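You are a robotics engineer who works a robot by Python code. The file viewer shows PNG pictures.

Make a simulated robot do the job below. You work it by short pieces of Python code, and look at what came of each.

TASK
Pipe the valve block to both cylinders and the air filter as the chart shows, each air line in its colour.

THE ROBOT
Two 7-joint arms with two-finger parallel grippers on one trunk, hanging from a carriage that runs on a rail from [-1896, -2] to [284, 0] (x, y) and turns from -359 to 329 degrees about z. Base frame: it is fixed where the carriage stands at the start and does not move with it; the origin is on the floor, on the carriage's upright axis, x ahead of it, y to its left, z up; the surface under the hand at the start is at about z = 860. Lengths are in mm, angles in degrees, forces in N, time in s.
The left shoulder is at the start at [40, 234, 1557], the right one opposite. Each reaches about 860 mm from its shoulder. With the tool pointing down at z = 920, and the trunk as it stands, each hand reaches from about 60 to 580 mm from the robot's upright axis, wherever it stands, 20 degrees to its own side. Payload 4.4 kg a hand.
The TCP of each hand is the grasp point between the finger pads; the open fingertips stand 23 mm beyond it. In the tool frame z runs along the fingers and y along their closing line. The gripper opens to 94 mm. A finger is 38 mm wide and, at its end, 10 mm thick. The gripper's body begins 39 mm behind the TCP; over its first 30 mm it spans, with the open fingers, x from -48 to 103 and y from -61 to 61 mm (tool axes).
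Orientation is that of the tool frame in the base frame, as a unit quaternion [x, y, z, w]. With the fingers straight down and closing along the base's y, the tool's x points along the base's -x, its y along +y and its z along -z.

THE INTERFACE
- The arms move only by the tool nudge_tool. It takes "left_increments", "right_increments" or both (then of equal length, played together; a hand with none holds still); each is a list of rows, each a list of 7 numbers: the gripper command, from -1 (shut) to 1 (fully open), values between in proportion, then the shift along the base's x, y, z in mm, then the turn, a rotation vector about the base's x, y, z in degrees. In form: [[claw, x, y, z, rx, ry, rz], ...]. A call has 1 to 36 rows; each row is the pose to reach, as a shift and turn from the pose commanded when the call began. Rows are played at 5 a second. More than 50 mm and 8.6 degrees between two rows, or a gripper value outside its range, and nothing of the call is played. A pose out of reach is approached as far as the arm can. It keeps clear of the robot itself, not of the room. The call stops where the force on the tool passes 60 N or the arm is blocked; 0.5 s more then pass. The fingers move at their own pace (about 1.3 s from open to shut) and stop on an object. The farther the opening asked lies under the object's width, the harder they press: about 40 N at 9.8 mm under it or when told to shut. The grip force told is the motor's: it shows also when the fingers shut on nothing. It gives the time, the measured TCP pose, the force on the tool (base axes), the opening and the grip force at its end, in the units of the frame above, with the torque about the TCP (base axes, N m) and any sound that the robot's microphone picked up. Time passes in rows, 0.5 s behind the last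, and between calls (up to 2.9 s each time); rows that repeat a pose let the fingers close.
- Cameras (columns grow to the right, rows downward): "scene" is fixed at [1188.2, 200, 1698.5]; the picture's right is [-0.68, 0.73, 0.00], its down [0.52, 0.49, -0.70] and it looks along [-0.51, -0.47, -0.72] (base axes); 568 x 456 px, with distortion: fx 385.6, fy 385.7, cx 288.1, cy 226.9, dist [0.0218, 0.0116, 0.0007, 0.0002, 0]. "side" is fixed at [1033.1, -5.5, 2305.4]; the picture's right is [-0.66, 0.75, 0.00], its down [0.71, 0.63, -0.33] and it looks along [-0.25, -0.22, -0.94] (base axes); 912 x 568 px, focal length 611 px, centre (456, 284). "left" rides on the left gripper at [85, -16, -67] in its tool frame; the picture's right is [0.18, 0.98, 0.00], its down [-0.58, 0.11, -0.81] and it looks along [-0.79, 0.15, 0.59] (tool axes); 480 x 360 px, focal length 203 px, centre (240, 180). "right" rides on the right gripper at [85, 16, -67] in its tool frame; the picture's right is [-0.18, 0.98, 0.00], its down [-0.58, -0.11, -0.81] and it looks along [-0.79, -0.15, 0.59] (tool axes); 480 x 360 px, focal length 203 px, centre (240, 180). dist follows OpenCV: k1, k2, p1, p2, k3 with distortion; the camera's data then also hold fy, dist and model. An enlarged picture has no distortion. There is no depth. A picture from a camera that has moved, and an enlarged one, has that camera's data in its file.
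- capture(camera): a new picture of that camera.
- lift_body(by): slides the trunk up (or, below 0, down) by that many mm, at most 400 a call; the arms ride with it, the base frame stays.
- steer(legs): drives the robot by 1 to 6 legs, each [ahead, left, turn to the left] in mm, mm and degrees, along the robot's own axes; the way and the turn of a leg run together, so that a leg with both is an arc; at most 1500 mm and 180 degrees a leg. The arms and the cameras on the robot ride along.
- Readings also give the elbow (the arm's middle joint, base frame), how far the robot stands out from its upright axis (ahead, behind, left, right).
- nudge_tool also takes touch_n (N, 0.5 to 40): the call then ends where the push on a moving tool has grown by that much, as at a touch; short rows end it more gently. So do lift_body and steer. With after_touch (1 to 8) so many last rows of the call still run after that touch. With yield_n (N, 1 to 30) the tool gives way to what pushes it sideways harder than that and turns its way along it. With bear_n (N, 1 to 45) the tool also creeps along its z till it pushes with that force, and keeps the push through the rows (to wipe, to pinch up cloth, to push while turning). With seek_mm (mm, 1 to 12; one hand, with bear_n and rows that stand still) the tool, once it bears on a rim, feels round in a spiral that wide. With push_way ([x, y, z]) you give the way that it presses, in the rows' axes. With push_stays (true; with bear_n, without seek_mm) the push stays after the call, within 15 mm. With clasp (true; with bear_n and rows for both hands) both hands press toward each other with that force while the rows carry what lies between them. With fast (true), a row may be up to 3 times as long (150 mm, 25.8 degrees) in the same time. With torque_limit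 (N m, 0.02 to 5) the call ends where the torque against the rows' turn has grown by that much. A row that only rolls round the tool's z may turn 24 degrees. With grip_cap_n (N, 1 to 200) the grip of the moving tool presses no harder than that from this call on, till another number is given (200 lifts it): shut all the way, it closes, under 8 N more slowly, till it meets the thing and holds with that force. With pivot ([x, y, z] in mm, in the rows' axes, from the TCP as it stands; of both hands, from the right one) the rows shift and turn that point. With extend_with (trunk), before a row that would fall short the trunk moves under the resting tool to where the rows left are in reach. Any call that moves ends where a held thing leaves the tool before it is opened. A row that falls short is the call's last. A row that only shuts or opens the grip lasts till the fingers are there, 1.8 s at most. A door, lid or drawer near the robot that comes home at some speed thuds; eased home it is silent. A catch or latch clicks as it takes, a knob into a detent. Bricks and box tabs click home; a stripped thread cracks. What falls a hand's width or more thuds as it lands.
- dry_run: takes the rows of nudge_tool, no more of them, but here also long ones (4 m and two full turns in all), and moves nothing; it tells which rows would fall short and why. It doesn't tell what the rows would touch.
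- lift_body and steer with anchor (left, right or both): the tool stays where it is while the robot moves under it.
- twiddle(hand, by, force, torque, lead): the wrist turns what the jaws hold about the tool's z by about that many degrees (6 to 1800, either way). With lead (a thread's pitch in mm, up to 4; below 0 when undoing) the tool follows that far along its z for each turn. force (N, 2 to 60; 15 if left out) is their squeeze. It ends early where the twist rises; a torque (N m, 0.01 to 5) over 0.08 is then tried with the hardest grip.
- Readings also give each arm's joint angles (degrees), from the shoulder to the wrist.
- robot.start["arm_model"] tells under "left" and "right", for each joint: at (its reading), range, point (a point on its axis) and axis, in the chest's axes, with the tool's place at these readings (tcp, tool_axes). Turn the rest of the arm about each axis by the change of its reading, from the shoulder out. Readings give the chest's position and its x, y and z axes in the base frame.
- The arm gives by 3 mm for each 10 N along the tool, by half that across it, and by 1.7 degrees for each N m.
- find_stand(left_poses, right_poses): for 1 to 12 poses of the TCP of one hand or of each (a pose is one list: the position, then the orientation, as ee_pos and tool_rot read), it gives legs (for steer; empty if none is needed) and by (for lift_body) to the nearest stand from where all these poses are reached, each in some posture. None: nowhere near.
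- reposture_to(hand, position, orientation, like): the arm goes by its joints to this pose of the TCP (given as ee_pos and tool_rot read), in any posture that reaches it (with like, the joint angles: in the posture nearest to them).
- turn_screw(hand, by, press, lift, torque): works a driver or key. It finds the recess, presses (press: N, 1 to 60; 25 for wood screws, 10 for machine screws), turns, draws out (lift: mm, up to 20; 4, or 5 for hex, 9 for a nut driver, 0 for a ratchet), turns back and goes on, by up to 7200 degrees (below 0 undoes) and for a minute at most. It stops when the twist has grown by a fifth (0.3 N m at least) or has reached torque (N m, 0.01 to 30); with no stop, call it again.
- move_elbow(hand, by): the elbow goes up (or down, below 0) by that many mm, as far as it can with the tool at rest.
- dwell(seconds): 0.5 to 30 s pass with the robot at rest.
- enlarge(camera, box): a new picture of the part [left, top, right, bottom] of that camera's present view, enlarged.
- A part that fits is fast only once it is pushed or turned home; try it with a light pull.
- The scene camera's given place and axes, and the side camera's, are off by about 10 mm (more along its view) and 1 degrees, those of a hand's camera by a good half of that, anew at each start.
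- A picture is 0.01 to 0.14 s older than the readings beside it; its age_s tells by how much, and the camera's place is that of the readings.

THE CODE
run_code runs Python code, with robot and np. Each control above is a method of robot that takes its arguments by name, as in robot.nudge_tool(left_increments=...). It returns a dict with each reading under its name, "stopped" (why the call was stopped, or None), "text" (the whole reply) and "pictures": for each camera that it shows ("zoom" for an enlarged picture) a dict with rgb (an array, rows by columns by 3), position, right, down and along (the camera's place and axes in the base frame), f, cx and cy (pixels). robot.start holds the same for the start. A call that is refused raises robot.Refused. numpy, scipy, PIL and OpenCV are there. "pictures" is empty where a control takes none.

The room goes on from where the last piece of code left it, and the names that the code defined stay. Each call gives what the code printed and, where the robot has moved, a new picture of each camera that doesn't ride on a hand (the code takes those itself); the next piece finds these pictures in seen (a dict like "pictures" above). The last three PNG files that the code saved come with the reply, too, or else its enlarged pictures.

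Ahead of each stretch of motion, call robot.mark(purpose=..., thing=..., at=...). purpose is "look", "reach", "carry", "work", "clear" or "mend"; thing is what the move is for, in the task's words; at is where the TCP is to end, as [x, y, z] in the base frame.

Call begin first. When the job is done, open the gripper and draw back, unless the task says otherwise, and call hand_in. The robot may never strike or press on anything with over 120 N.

Request:
begin()

```text
The code runs in /workdir/runs/start0.
t: 0.0
left_ee_pos: [523.7, -55.3, 1183.9]
left_tool_rot: [-0.001, 1.0, 0.0, 0.0]
left_ft_force: [-0.2, -0.1, -0.2]
left_wrist_torque: [-0.02, 0.02, 0.01]
left_finger_gap: 93.9
left_gripper_force: 0.1
left_joint angles: [50.0, 0.9, -63.4, 72.8, 44.1, -97.4, 58.9]
left_elbow: [336.7, 215.3, 1325.6]
right_ee_pos: [285.4, -346.0, 1167.4]
right_tool_rot: [0.0, 1.0, 0.001, 0.0]
right_ft_force: [1.3, 0.3, -0.3]
right_wrist_torque: [0.0, 0.01, 0.04]
right_finger_gap: 93.9
right_gripper_force: 0.0
right_joint angles: [-0.2, 68.7, -34.7, 130.5, -129.2, 80.3, -129.3]
right_elbow: [66.2, -577.1, 1404.0]
trunk travel left (down, up): [-694.0, 76.0]
robot x, y, heading: [-2.3, -3.7, -0.0]
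stands out: [576.0, 94.0, 303.0, 658.0]
chest position: [0.2, 0.4, 1556.8]
chest axes: [[1.0, 0.0, 0.0], [0.0, 1.0, 0.0], [0.0, 0.0, 1.0]]
at 0 s; pictures: scene, side
```

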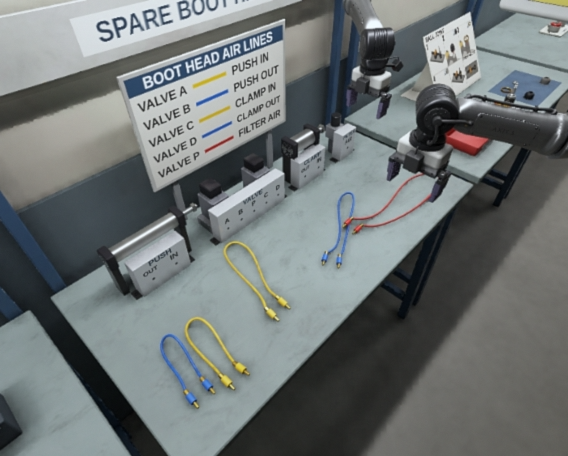

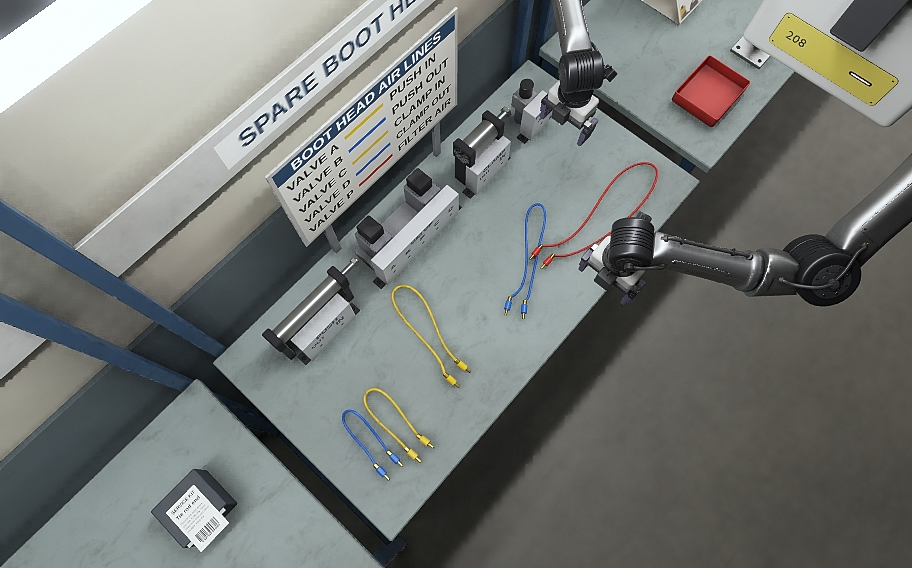

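```python
from PIL import Image
import cv2
print(robot.start.keys())
for k,v in robot.start['pictures'].items():
    print(k,{a:(b if a!='rgb' else b.shape) for a,b in v.items()})
print(robot.start['arm_model'])
def save(p,name,scale=1):
    im=Image.fromarray(p['rgb'])
    if scale!=1: im=im.resize((int(im.width*scale),int(im.height*scale)),Image.LANCZOS)
    im.save(name)
r=robot.enlarge(camera='scene',box=[90,130,370,330]); z1=r['pictures']['zoom']; save(z1,'a.png'); print({a:(b if a!='rgb' else b.shape) for a,b in z1.items()})
r=robot.enlarge(camera='side',box=[240,60,580,380]); z2=r['pictures']['zoom']; save(z2,'b.png'); print({a:(b if a!='rgb' else b.shape) for a,b in z2.items()})
r=robot.enlarge(camera='scene',box=[105,15,305,195]); z3=r['pictures']['zoom']; save(z3,'c.png')
```

```text
dict_keys(['stopped', 'text', 't', 'left_ee_pos', 'left_tool_rot', 'left_ft_force', 'left_wrist_torque', 'left_finger_gap', 'left_gripper_force', 'left_joint angles', 'left_elbow', 'right_ee_pos', 'right_tool_rot', 'right_ft_force', 'right_wrist_torque', 'right_finger_gap', 'right_gripper_force', 'right_joint angles', 'right_elbow', 'trunk travel left (down, up)', 'robot x, y, heading', 'stands out', 'chest position', 'chest axes', 'pictures', 'arm_model'])
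scene {'position': array([1188.2,  200. , 1698.5]), 'right': array([-0.6812,  0.7321,  0.    ]), 'down': array([ 0.5249,  0.4883, -0.6972]), 'along': array([-0.5104, -0.4749, -0.7169]), 'f': 385.6, 'cx': 288.1, 'cy': 226.9, 'fy': 385.7, 'dist': array([0.0218, 0.0116, 0.0007, 0.0002, 0.    ]), 'model': 'radial', 'age_s': 0.119, 'rgb': (456, 568, 3)}
right {'position': array([ 200.1, -330.7, 1235.3]), 'right': array([ 0.1854,  0.9827, -0.0011]), 'down': array([ 0.5803, -0.1085,  0.8072]), 'along': array([ 0.793 , -0.1502, -0.5903]), 'f': 202.7, 'cx': 240.0, 'cy': 180.0, 'age_s': 0.102, 'rgb': (360, 480, 3)}
left {'position': array([ 439. ,  -70.4, 1250.7]), 'right': array([-1.840e-01,  9.829e-01, -7.000e-04]), 'down': array([0.5825, 0.1096, 0.8054]), 'along': array([ 0.7918,  0.1478, -0.5927]), 'f': 202.7, 'cx': 240.0, 'cy': 180.0, 'age_s': 0.106, 'rgb': (360, 480, 3)}
side {'position': array([1033.1,   -5.5, 2305.4]), 'right': array([-0.6639,  0.7478,  0.    ]), 'down': array([ 0.7053,  0.6261, -0.3324]), 'along': array([-0.2486, -0.2207, -0.9431]), 'f': 611.1, 'cx': 456.0, 'cy': 284.0, 'age_s': 0.114, 'rgb': (568, 912, 3)}
{'left': {'at': [50.01, 0.95, -63.36, 72.77, 44.06, -97.4, 58.85], 'range': [[-66.0, 170.0], [-23.0, 147.0], [-147.0, 147.0], [2.0, 144.0], [-164.0, 164.0], [-115.0, 115.0], [-172.0, 172.0]], 'point': [[40.0, 161.4, 0.0], [40.0, 234.4, 0.0], [126.1, 236.2, -72.2], [336.2, 212.6, -230.2], [409.8, 133.0, -239.1], [523.3, -54.9, -210.6], [523.3, -54.9, -265.6]], 'axis': [[0.0, -1.0, 0.0], [0.6427, 0.0, 0.7661], [-0.766, -0.0166, 0.6426], [-0.5687, -0.4483, -0.6896], [-0.513, 0.8487, -0.1287], [-0.8558, -0.5172, 0.0001], [0.0001, 0.0, 1.0]], 'slides': [False, False, False, False, False, False, False], 'tcp': [523.3, -54.9, -372.6], 'tool_axes': [[-1.0, 0.0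, 0.0001], [0.0, 1.0, 0.0], [-0.0001, 0.0, -1.0]]}, 'right': {'at': [-0.16, 68.65, -34.7, 130.49, -129.22, 80.28, -129.31], 'range': [[-66.0, 170.0], [-23.0, 147.0], [-147.0, 147.0], [2.0, 144.0], [-164.0, 164.0], [-115.0, 115.0], [-172.0, 172.0]], 'point': [[40.0, -161.4, 0.0], [40.0, -234.3, 0.0], [39.9, -339.0, -40.9], [65.3, -576.7, -153.0], [147.0, -515.2, -190.0], [285.3, -346.4, -227.3], [285.3, -346.5, -282.3]], 'axis': [[0.0, -1.0, 0.0], [-1.0, 0.0, 0.0028], [-0.001, -0.9314, -0.364], [0.5714, -0.2993, 0.7641], [0.6247, 0.7624, -0.1686], [-0.7736, 0.6337, -0.0007], [0.0008, -0.0002, -1.0]], 'slides': [False, False, False, False, False, False, False], 'tcp': [285.4, -346.5, -389.3], 'tool_axes': [[-1.0, 0.0002, -0.0008], [0.0002, 1.0, -0.0002], [0.0008, -0.0002, -1.0]]}}
{'position': array([1188.2,  200. , 1698.5]), 'right': array([-0.6812,  0.7321,  0.    ]), 'down': array([ 0.5249,  0.4883, -0.6972]), 'along': array([-0.5104, -0.4749, -0.7169]), 'f': 785.7, 'cx': 401.2, 'cy': 220.3, 'age_s': 0.119, 'rgb': (453, 568, 3)}
{'position': array([1033.1,   -5.5, 2305.4]), 'right': array([-0.6639,  0.7478,  0.    ]), 'down': array([ 0.7053,  0.6261, -0.3324]), 'along': array([-0.2486, -0.2207, -0.9431]), 'f': 1084.7, 'cx': 537.6, 'cy': 397.6, 'age_s': 0.114, 'rgb': (568, 912, 3)}
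at 0 s; pictures: a.png, b.png, c.png
```

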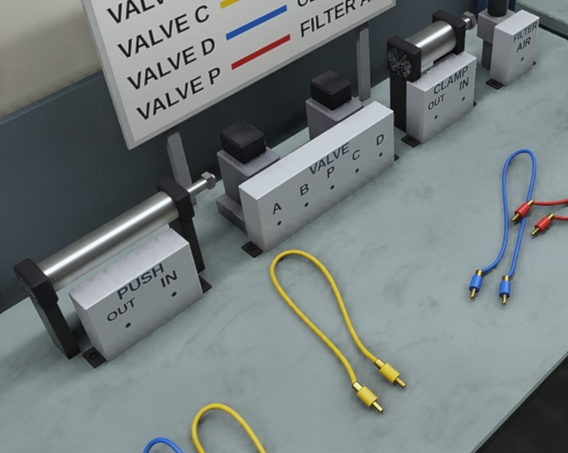

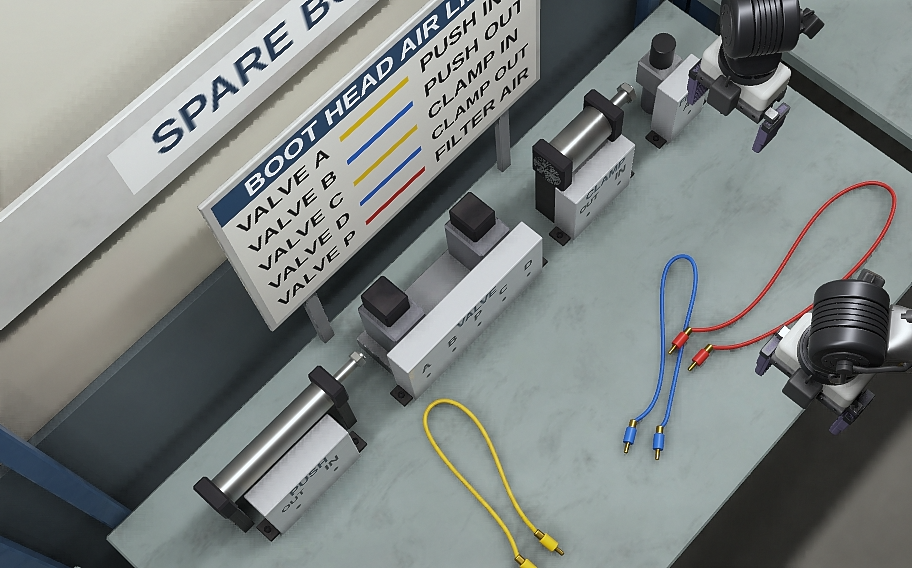

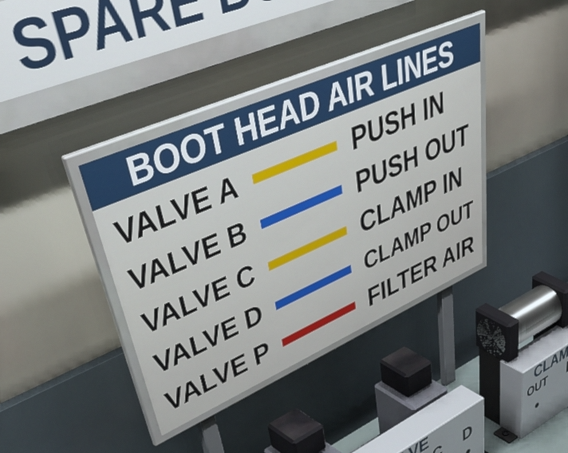

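```python
def ray(p,u,v):
    if 'dist' in p and p['dist'] is not None:
        K=np.array([[p['f'],0,p['cx']],[0,p.get('fy',p['f']),p['cy']],[0,0,1]])
        x,y=cv2.undistortPoints(np.array([[[u,v]]],float),K,np.array(p['dist']))[0,0]
    else:
        x=(u-p['cx'])/p['f']; y=(v-p['cy'])/p['f']
    d=np.array(p['right'])*x+np.array(p['down'])*y+np.array(p['along'])
    return np.array(p['position'],float), d/np.linalg.norm(d)
def onz(p,u,v,z):
    o,d=ray(p,u,v); return o+d*(z-o[2])/d[2]
def tri(rs):
    A=np.zeros((3,3));b=np.zeros(3)
    for o,d in rs:
        M=np.eye(3)-np.outer(d,d);A+=M;b+=M@o
    x=np.linalg.solve(A,b)
    return x,[np.linalg.norm(np.cross(x-o,d)) for o,d in rs]
def proj(p,X):
    q=np.array(X,float)-p['position']; z=q@p['along']
    return np.array([q@p['right']/z*p['f']+p['cx'], q@p['down']/z*p['f']+p['cy']])
np.set_printoptions(precision=1,suppress=True,linewidth=200)
S=robot.start['pictures']
for n,(u,v) in dict(c1=(213,365),c2=(390,543),c3=(698,181),c4=(529,60)).items(): print(n,onz(S['side'],u,v,860))
Z={}
def zoom(cam,box,name):
    r=robot.enlarge(camera=cam,box=list(map(int,box))); p=r['pictures']['zoom']; save(p,name+'.png'); Z[name]=p; return p
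zoom('scene',[110,215,205,305],'s1')
zoom('scene',[200,160,300,250],'s2')
zoom('scene',[270,110,365,195],'s3')
```

```text
c1 [1192.5 -642.5  860. ]
c2 [1195.8  -53.6  860. ]
c3 [  5.9 -54.5 860. ]
c4 [   1.  -640.6  860. ]
at 0 s; pictures: s1.png, s2.png, s3.png
```

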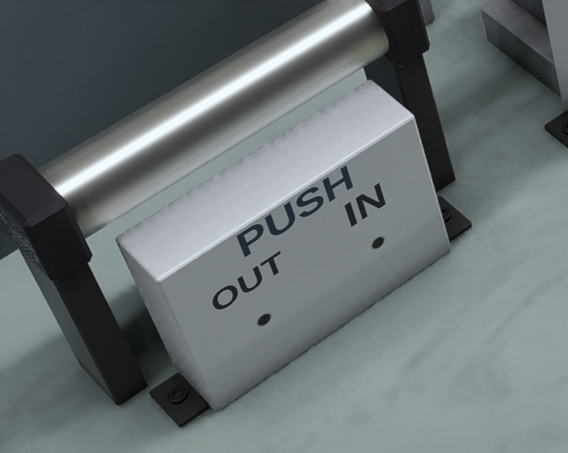

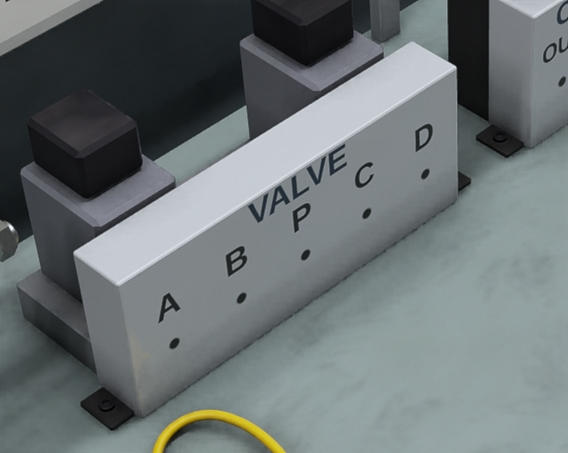

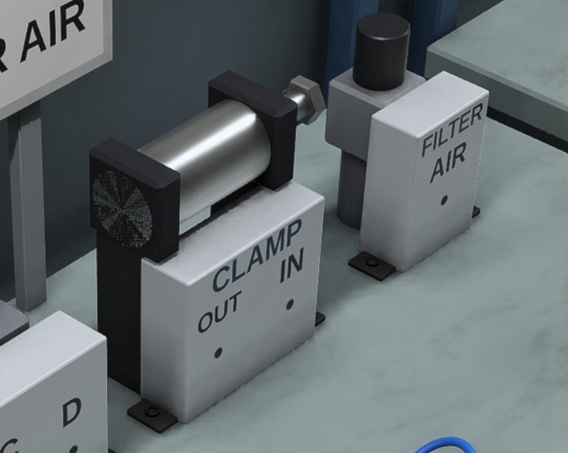

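```python
zoom('side',[255,270,405,375],'d1')
zoom('side',[345,180,495,290],'d2')
zoom('side',[445,90,595,200],'d3')
```

```text
at 0 s; pictures: d1.png, d2.png, d3.png
```

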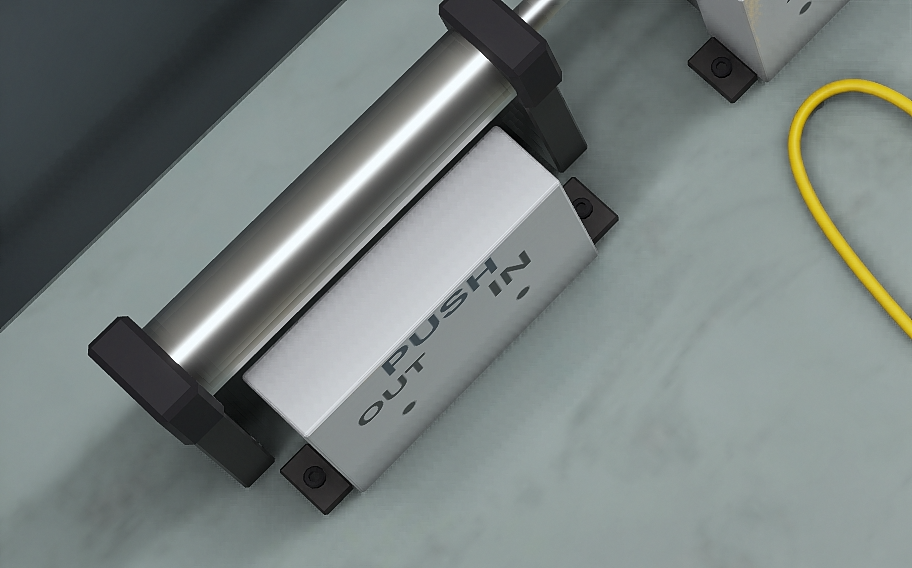

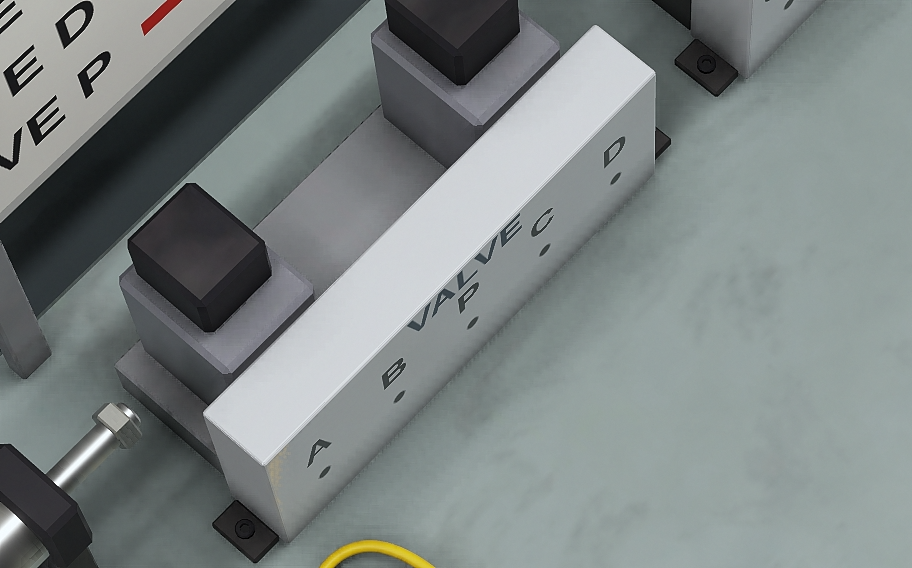

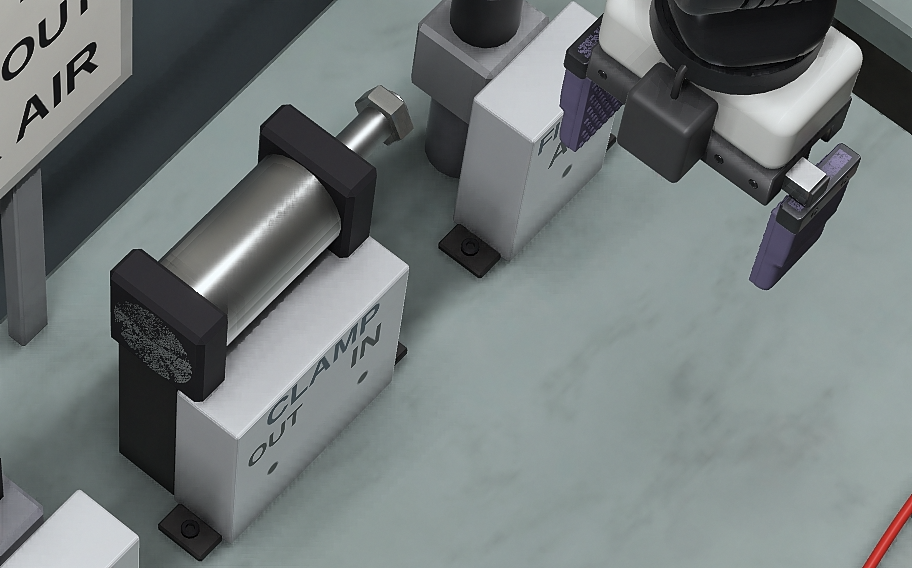

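```python
zoom('side',[320,380,480,490],'h1')
zoom('side',[360,275,540,400],'h2')
zoom('side',[470,190,670,330],'h3')
```

```text
at 0 s; pictures: h1.png, h2.png, h3.png
```

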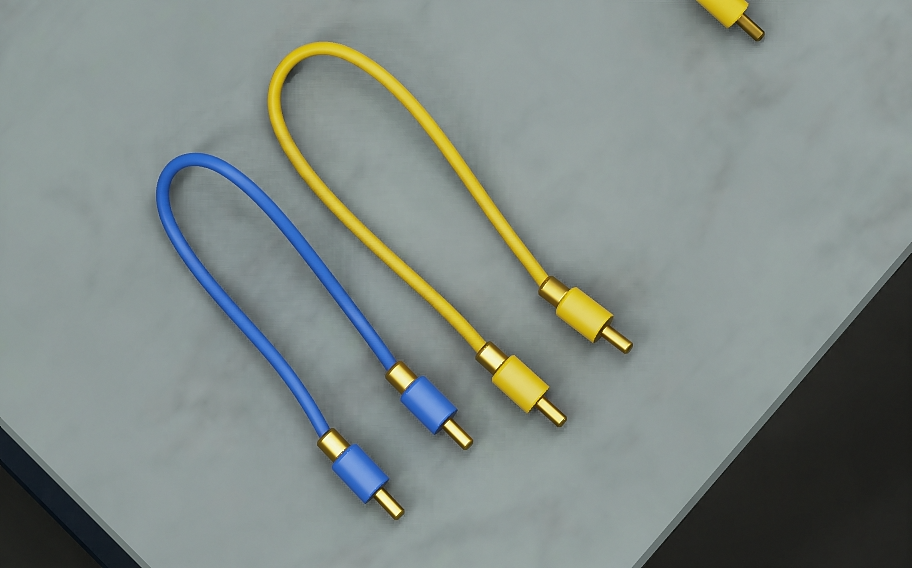

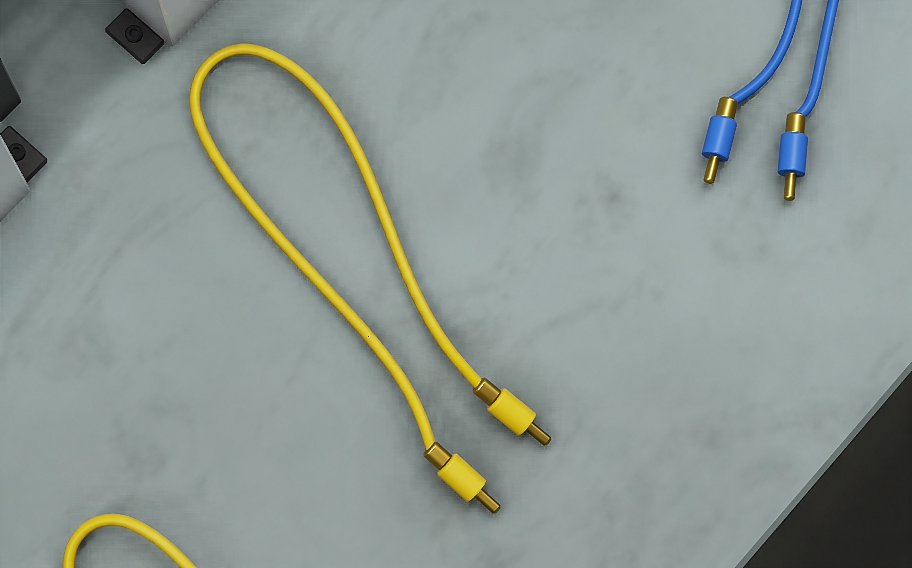

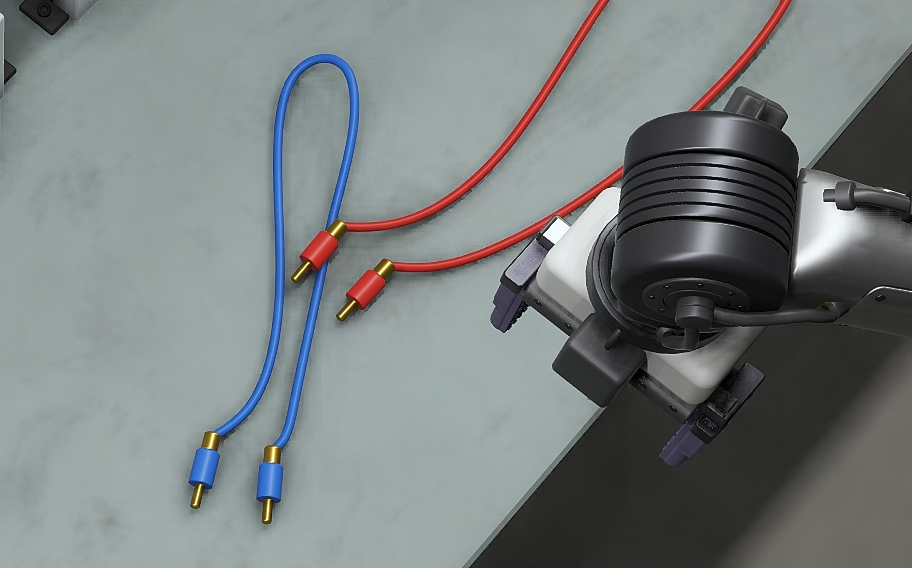

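```python
ports_px={'PO':(('s1',264,319.5),('d1',409,408)),'PI':(('s1',377.5,242.5),('d1',523.5,292.5)),
'A':(('s2',174.5,343),('d2',325,471.5)),'B':(('s2',241.5,297.5),('d2',400,397)),'P':(('s2',305.5,255),('d2',472.5,322.5)),'C':(('s2',367,213.5),('d2',545,250)),'D':(('s2',425,174),('d2',615.5,178.5)),
'CO':(('s3',218.5,353),('d3',273,468)),'CI':(('s3',290,304.5),('d3',362.5,377)),'F':(('s3',444,200.5),('d3',567,171))}
ports={}
for k,v in ports_px.items():
    x,e=tri([ray(Z[n],a,b) for n,a,b in v]); ports[k]=x; print(k,x,np.round(e,1))
for k,v in {'push bl':(('s1',218,411),('d1',361,492)),'push tl':(('s1',160,280),('d1',307,437)),'push tr':(('s1',414,117),('d1',560,183)),'valve bl':(('s2',146,416),('d2',287,541)),'valve tl':(('s2',120,286),('d2',267,465)),'valve tr':(('s2',456,68),('d2',655,73)),'clamp bl':(('s3',186,423),('d3',231,541)),'clamp tl':(('s3',188,286),('d3',236,438)),'f bl':(('s3',404,272),('d3',511,260))}.items():
    x,e=tri([ray(Z[n],a,b) for n,a,b in v]); print(k,x,np.round(e,1))
zp=869
plug_px={'b1a':('h1',(401,516),(328,436)),'b1b':('h1',(469,446),(395,368)),'y1a':('h1',(563,424),(484,348)),'y1b':('h1',(630,350),(547,283)),
'y2a':('h2',(498,510),(431,448)),'y2b':('h2',(549,442),(480,384)),'b2a':('h3',(194,508),(213,433)),'b2b':('h3',(267,523),(273,447)),'ra':('h3',(294,281),(342,224)),'rb':('h3',(339,319),(389,263))}
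plugs={}
for k,(n,t,b) in plug_px.items():
    T=onz(Z[n],*t,zp);B=onz(Z[n],*b,zp); d=T-B; plugs[k]=(T,B); print(k,T,B,round(np.linalg.norm(d),1),round(np.degrees(np.arctan2(d[1],d[0])),1))
def plen(p,pts,z=864):
    P=np.array([onz(p,u,v,z) for u,v in pts]); return np.linalg.norm(np.diff(P,axis=0),axis=1).sum(),P
print('b1',plen(Z['h1'],[(326,433),(300,392),(255,335),(205,278),(170,225),(163,190),(175,165),(198,158),(235,175),(275,213),(330,283),(393,366)]))
print('y1',plen(Z['h1'],[(482,346),(440,300),(380,250),(320,190),(283,135),(274,95),(290,60),(325,47),(370,65),(420,112),(480,195),(545,281)]))
print('y2',plen(Z['h2'],[(430,445),(412,395),(375,342),(310,270),(245,198),(205,135),(196,95),(212,60),(245,48),(290,65),(335,110),(372,185),(405,270),(435,330),(478,383)]))
print('b2',plen(Z['h3'],[(217,434),(250,405),(272,355),(280,260),(278,170),(284,100),(300,68),(325,58),(347,70),(354,110),(345,170),(322,275),(300,375),(290,425),(278,446)]))
print('r',plen(S['side'],[(541,246),(560,243),(580,228),(600,200),(618,176),(638,165),(652,165),(657,175),(652,192),(640,208),(612,233),(585,250),(565,256),(554,255)]))
```

```text
PO [ 984.2 -476.3  875.8] [3.2 3.2]
PI [ 913.1 -476.   875.4] [3.2 3.2]
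A [ 729.3 -475.3  874. ] [4. 4.]
B [ 676.9 -474.3  874.5] [4.1 4.1]
P [ 623.6 -475.   872.5] [4.3 4.3]
C [ 570.8 -474.5  872.4] [4.4 4.4]
D [ 518.1 -474.5  871.8] [4.5 4.5]
CO [ 384.1 -474.2  869.9] [4.7 4.7]
CI [ 312.5 -474.3  869. ] [4.9 4.9]
F [ 143.2 -474.2  866.3] [4.9 4.9]
push bl [1024. -479.  832.] [3.7 3.7]
push tl [1023.3 -476.1  946.1] [3.6 3.6]
push tr [ 873.3 -476.1  943.8] [3.7 3.7]
valve bl [ 758.3 -477.2  831.3] [5.5 5.5]
valve tl [ 759.2 -475.1  942.4] [3.9 3.9]
valve tr [ 487.7 -475.1  940.1] [4.6 4.6]
clamp bl [ 412.  -476.5  827.1] [4.9 4.9]
clamp tl [ 414.  -476.   938.1] [4.9 4.9]
f bl [ 181.9 -474.9  825.2] [5. 5.]
b1a [1101.4 -144.4  869. ] [1098.5 -191.3  869. ] 47.0 86.4
b1b [1060.7 -142.4  869. ] [1058.3 -189.3  869. ] 47.0 87.1
y1a [1026.6 -117.9  869. ] [1026.  -165.8  869. ] 47.9 89.3
y1b [ 983.9 -117.1  869. ] [ 987.1 -164.1  869. ] 47.1 93.8
y2a [ 842. -165.  869.] [ 840.9 -212.6  869. ] 47.6 88.8
y2b [ 797.7 -168.6  869. ] [ 798.6 -216.   869. ] 47.4 91.1
b2a [ 634.7 -197.4  869. ] [ 590.5 -219.4  869. ] 49.3 26.5
b2b [ 612.7 -158.5  869. ] [ 573.2 -186.3  869. ] 48.4 35.2
ra [ 480.5 -245.6  869. ] [ 430.7 -247.5  869. ] 49.9 2.1
rb [ 481.6 -208.7  869. ] [ 431.7 -208.9  869. ] 49.9 0.2
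b1 (np.float64(285.51033393898837), array([[1098.4, -193.5,  864. ],
       [1093.6, -214.2,  864. ],
       [1089.3, -246.1,  864. ],
       [1086.5, -280.1,  864. ],
       [1080.5, -308.2,  864. ],
       [1071.7, -321.5,  864. ],
       [1060.2, -325.4,  864. ],
       [1051.1, -319.8,  864. ],
       [1045.4, -302. ,  864. ],
       [1045.5, -276.7,  864. ],
       [1051.1, -236.9,  864. ],
       [1058.3, -191.2,  864. ]]))
y1 (np.float64(333.09133202129215), array([[1026. , -167.6,  864. ],
       [1023.9, -195.2,  864. ],
       [1025.9, -230.2,  864. ],
       [1024.8, -268.7,  864. ],
       [1018.3, -298.3,  864. ],
       [1008.1, -314. ,  864. ],
       [ 991.9, -319.7,  864. ],
       [ 977.1, -311.9,  864. ],
       [ 969.3, -290.8,  864. ],
       [ 969.6, -259.1,  864. ],
       [ 978.6, -213.4,  864. ],
       [ 986.9, -165.9,  864. ]]))
y2 (np.float64(510.8470319614894), array([[ 839.4, -214.8,  864. ],
       [ 826. , -239.6,  864. ],
       [ 817.8, -273.4,  864. ],
       [ 811.8, -325.9,  864. ],
       [ 805.7, -379.3,  864. ],
       [ 794.2, -420. ,  864. ],
       [ 780.9, -439.4,  864. ],
       [ 760.4, -446.8,  864. ],
       [ 743.2, -438.1,  864. ],
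       [ 734.1, -412.8,  864. ],
       [ 736.8, -376.8,  864. ],
       [ 754.8, -333. ,  864. ],
       [ 778.1, -287.9,  864. ],
       [ 791.9, -253.9,  864. ],
       [ 798.1, -217.9,  864. ]]))
b2 (np.float64(561.3933923422125), array([[ 587.9, -217.9,  864. ],
       [ 560. , -214.8,  864. ],
       [ 525.8, -225.4,  864. ],
       [ 473.5, -262. ,  864. ],
       [ 426.6, -302.2,  864. ],
       [ 386. , -330.5,  864. ],
       [ 361.5, -337.3,  864. ],
       [ 345.2, -329.7,  864. ],
       [ 342.5, -313.7,  864. ],
       [ 361.7, -292.4,  864. ],
       [ 398.3, -270.3,  864. ],
       [ 463.8, -235.9,  864. ],
       [ 524.5, -204.2,  864. ],
       [ 553.7, -188.2,  864. ],
       [ 569.1, -185.1,  864. ]]))
r (np.float64(831.866537948705), array([[ 431.8, -248.7,  864. ],
       [ 393. , -217.5,  864. ],
       [ 325.6, -205. ,  864. ],
       [ 226.8, -215.2,  864. ],
       [ 137.9, -222.5,  864. ],
       [  75.3, -202.3,  864. ],
       [  50.3, -174.2,  864. ],
       [  66.4, -146.4,  864. ],
       [ 116.8, -126.7,  864. ],
       [ 176. , -122.8,  864. ],
       [ 282.1, -134.7,  864. ],
       [ 365.9, -157.8,  864. ],
       [ 412.8, -185.7,  864. ],
       [ 429.2, -208.3,  864. ]]))
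at 0 s; pictures: none, as the robot has not moved
```

```python
zoom('scene',[380,125,470,210],'g1')
zoom('scene',[335,50,415,125],'g2')
L=robot.capture(camera='left')['pictures']['left'];R=robot.capture(camera='right')['pictures']['right']
Image.fromarray(np.hstack([L['rgb'],R['rgb']])).resize((1920,720),Image.LANCZOS).save('lr.png')
```

```text
at 0 s; pictures: g1.png, g2.png, lr.png
```

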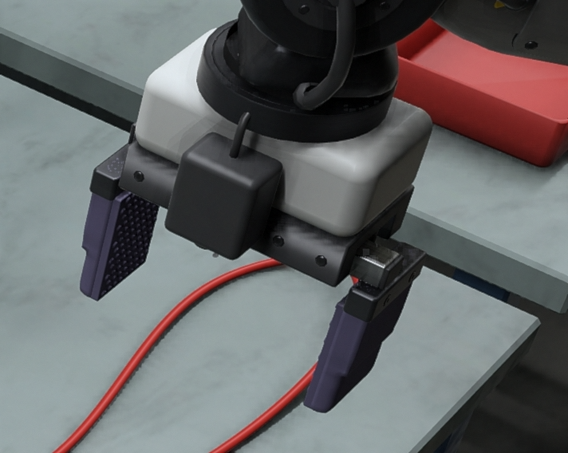

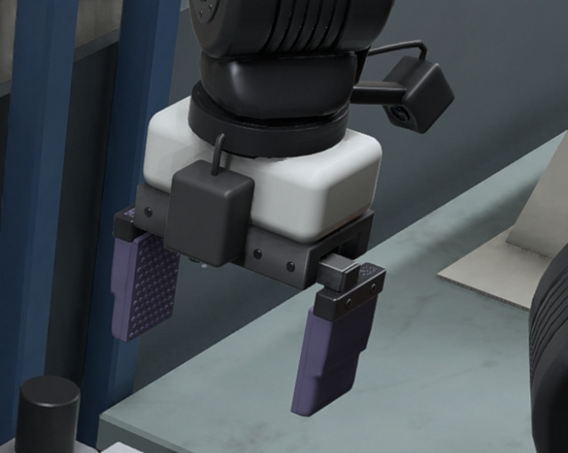

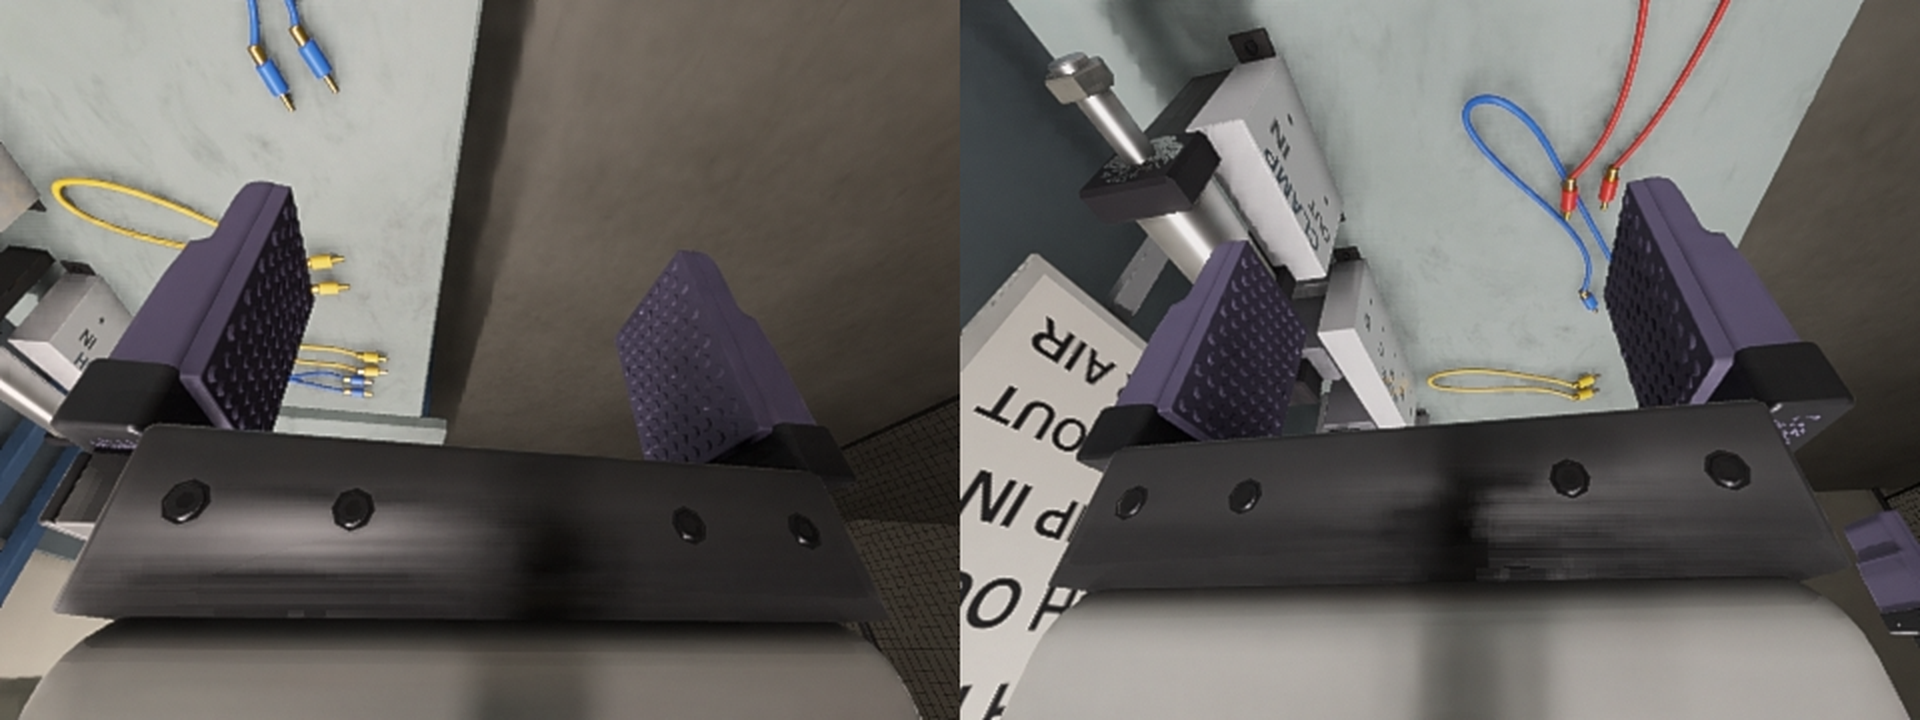

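```python
zoom('left',[80,0,240,120],'l1')
zoom('right',[100,0,260,150],'r1')
zoom('right',[230,30,390,210],'r2')
for n in ['l1','r1','r2']:
    print(n,Z[n]['rgb'].shape); save(Z[n],n+'.png',2)
```

```text
l1 (360, 480, 3)
r1 (360, 480, 3)
r2 (360, 480, 3)
at 0 s; pictures: l1.png, r1.png, r2.png
```

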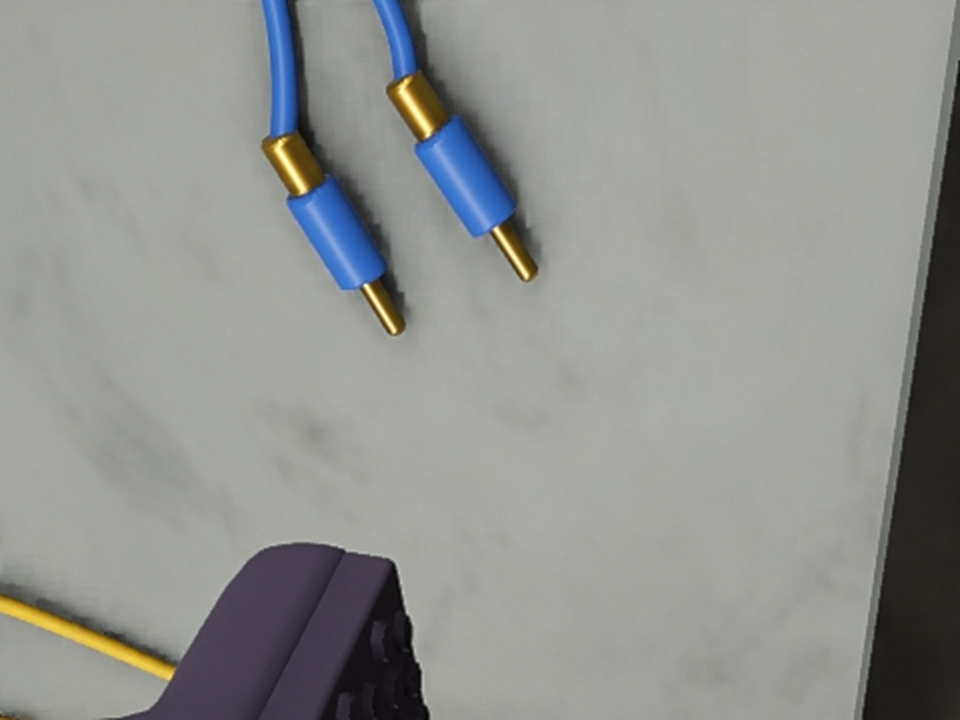

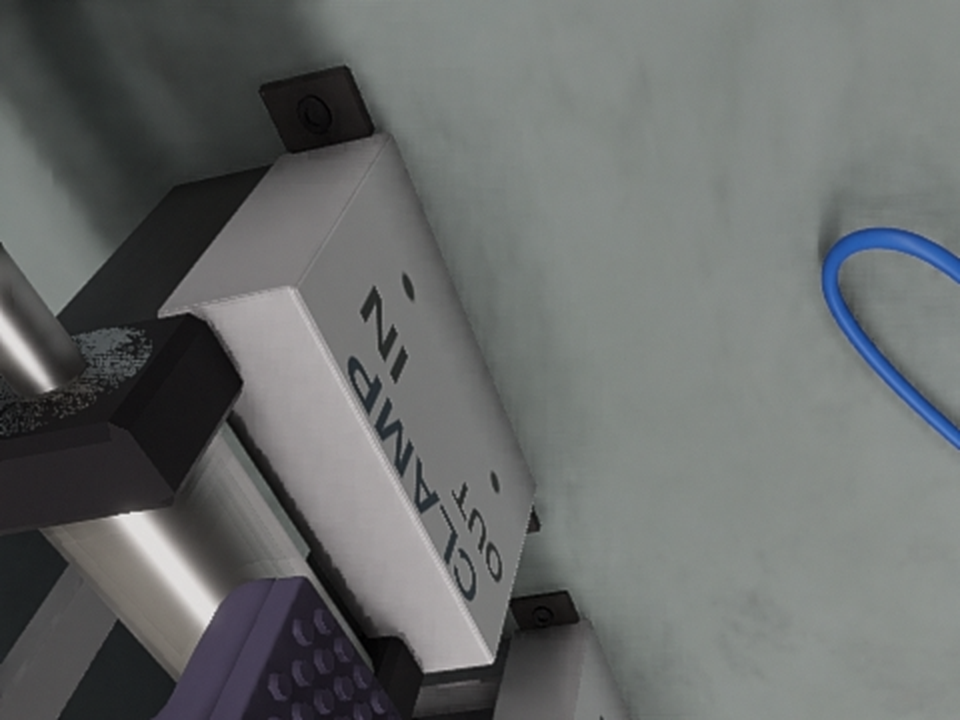

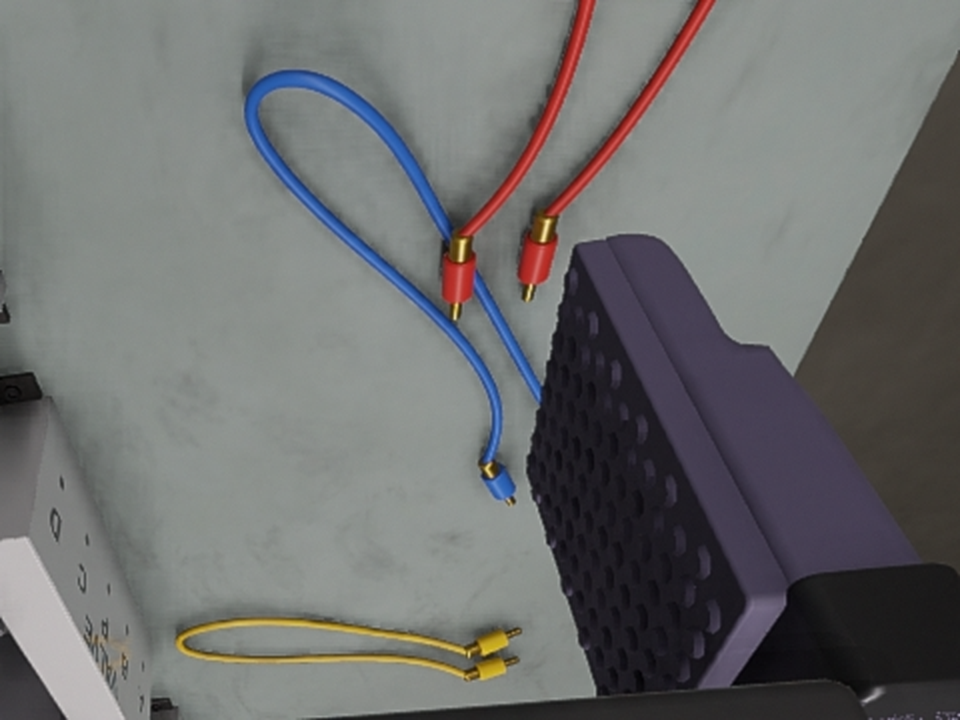

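```python
zoom('left',[60,80,220,220],'l2')
zoom('left',[280,110,440,240],'l3')
zoom('left',[0,80,100,200],'l4')
for n in ['l2','l3','l4']:
    print(n,Z[n]['rgb'].shape); save(Z[n],n+'.png',2)
```

```text
l2 (360, 480, 3)
l3 (360, 480, 3)
l4 (360, 480, 3)
at 0 s; pictures: l2.png, l3.png, l4.png
```

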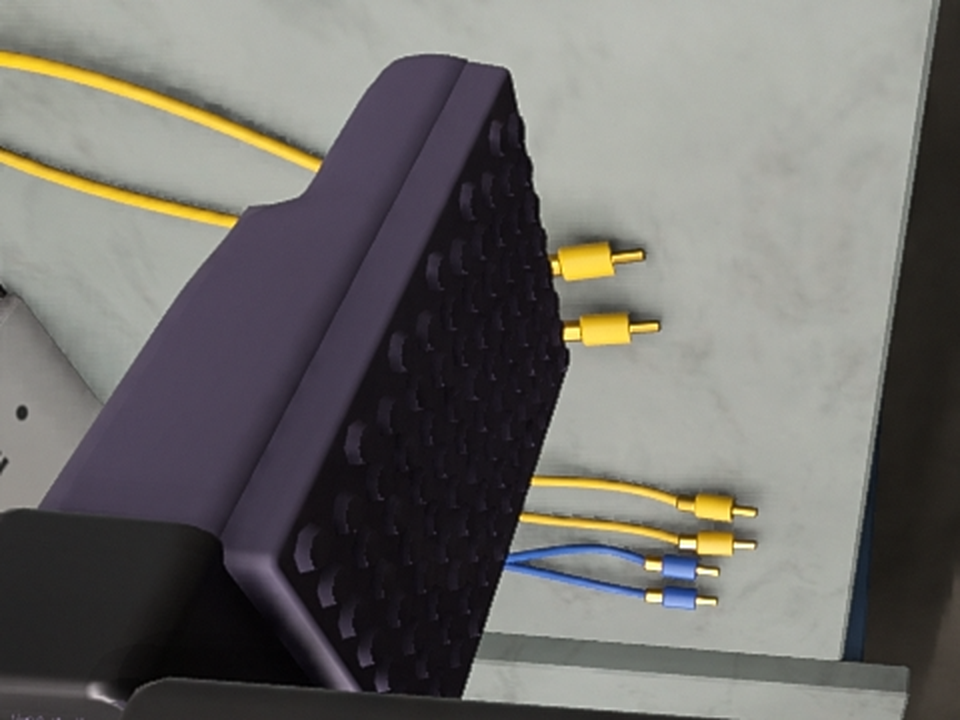

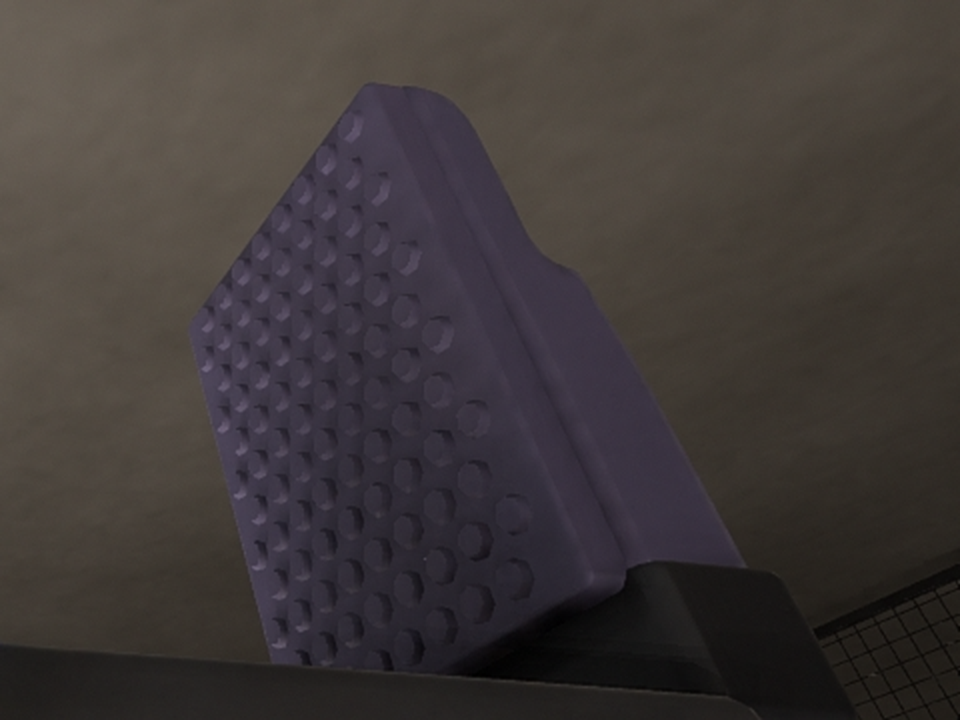

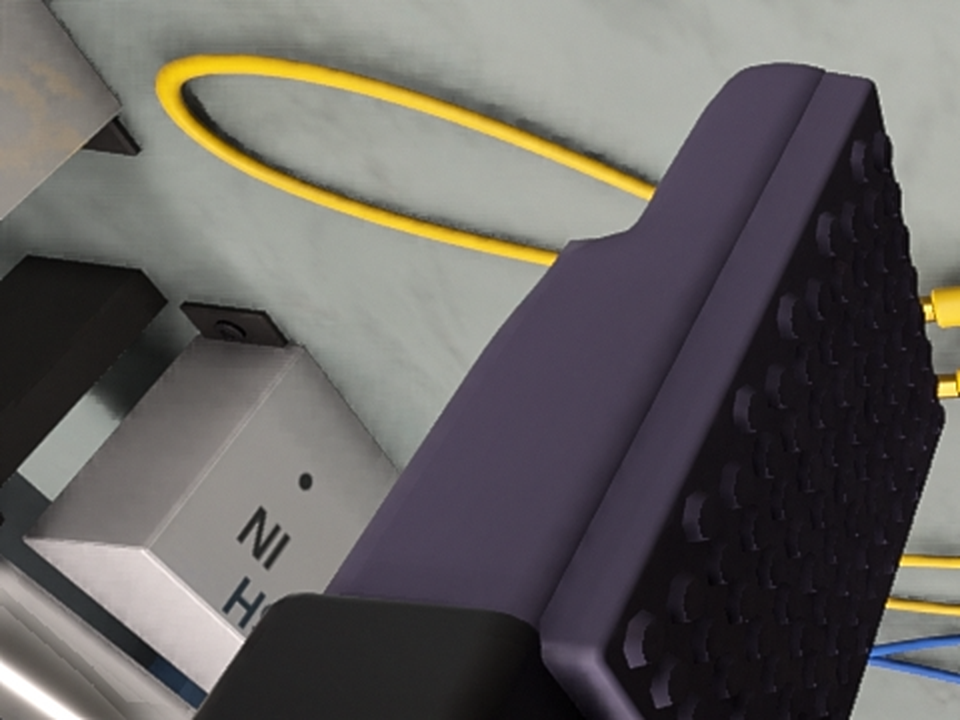

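```python
zoom('scene',[155,310,275,415],'sh1')
zoom('scene',[215,235,320,330],'sh2')
zoom('scene',[300,185,410,275],'sh3')
for n in ['sh1','sh2','sh3']:
    print(n,Z[n]['rgb'].shape); save(Z[n],n+'.png',2)
```

```text
sh1 (453, 568, 3)
sh2 (453, 568, 3)
sh3 (453, 568, 3)
at 0 s; pictures: sh1.png, sh2.png, sh3.png
```

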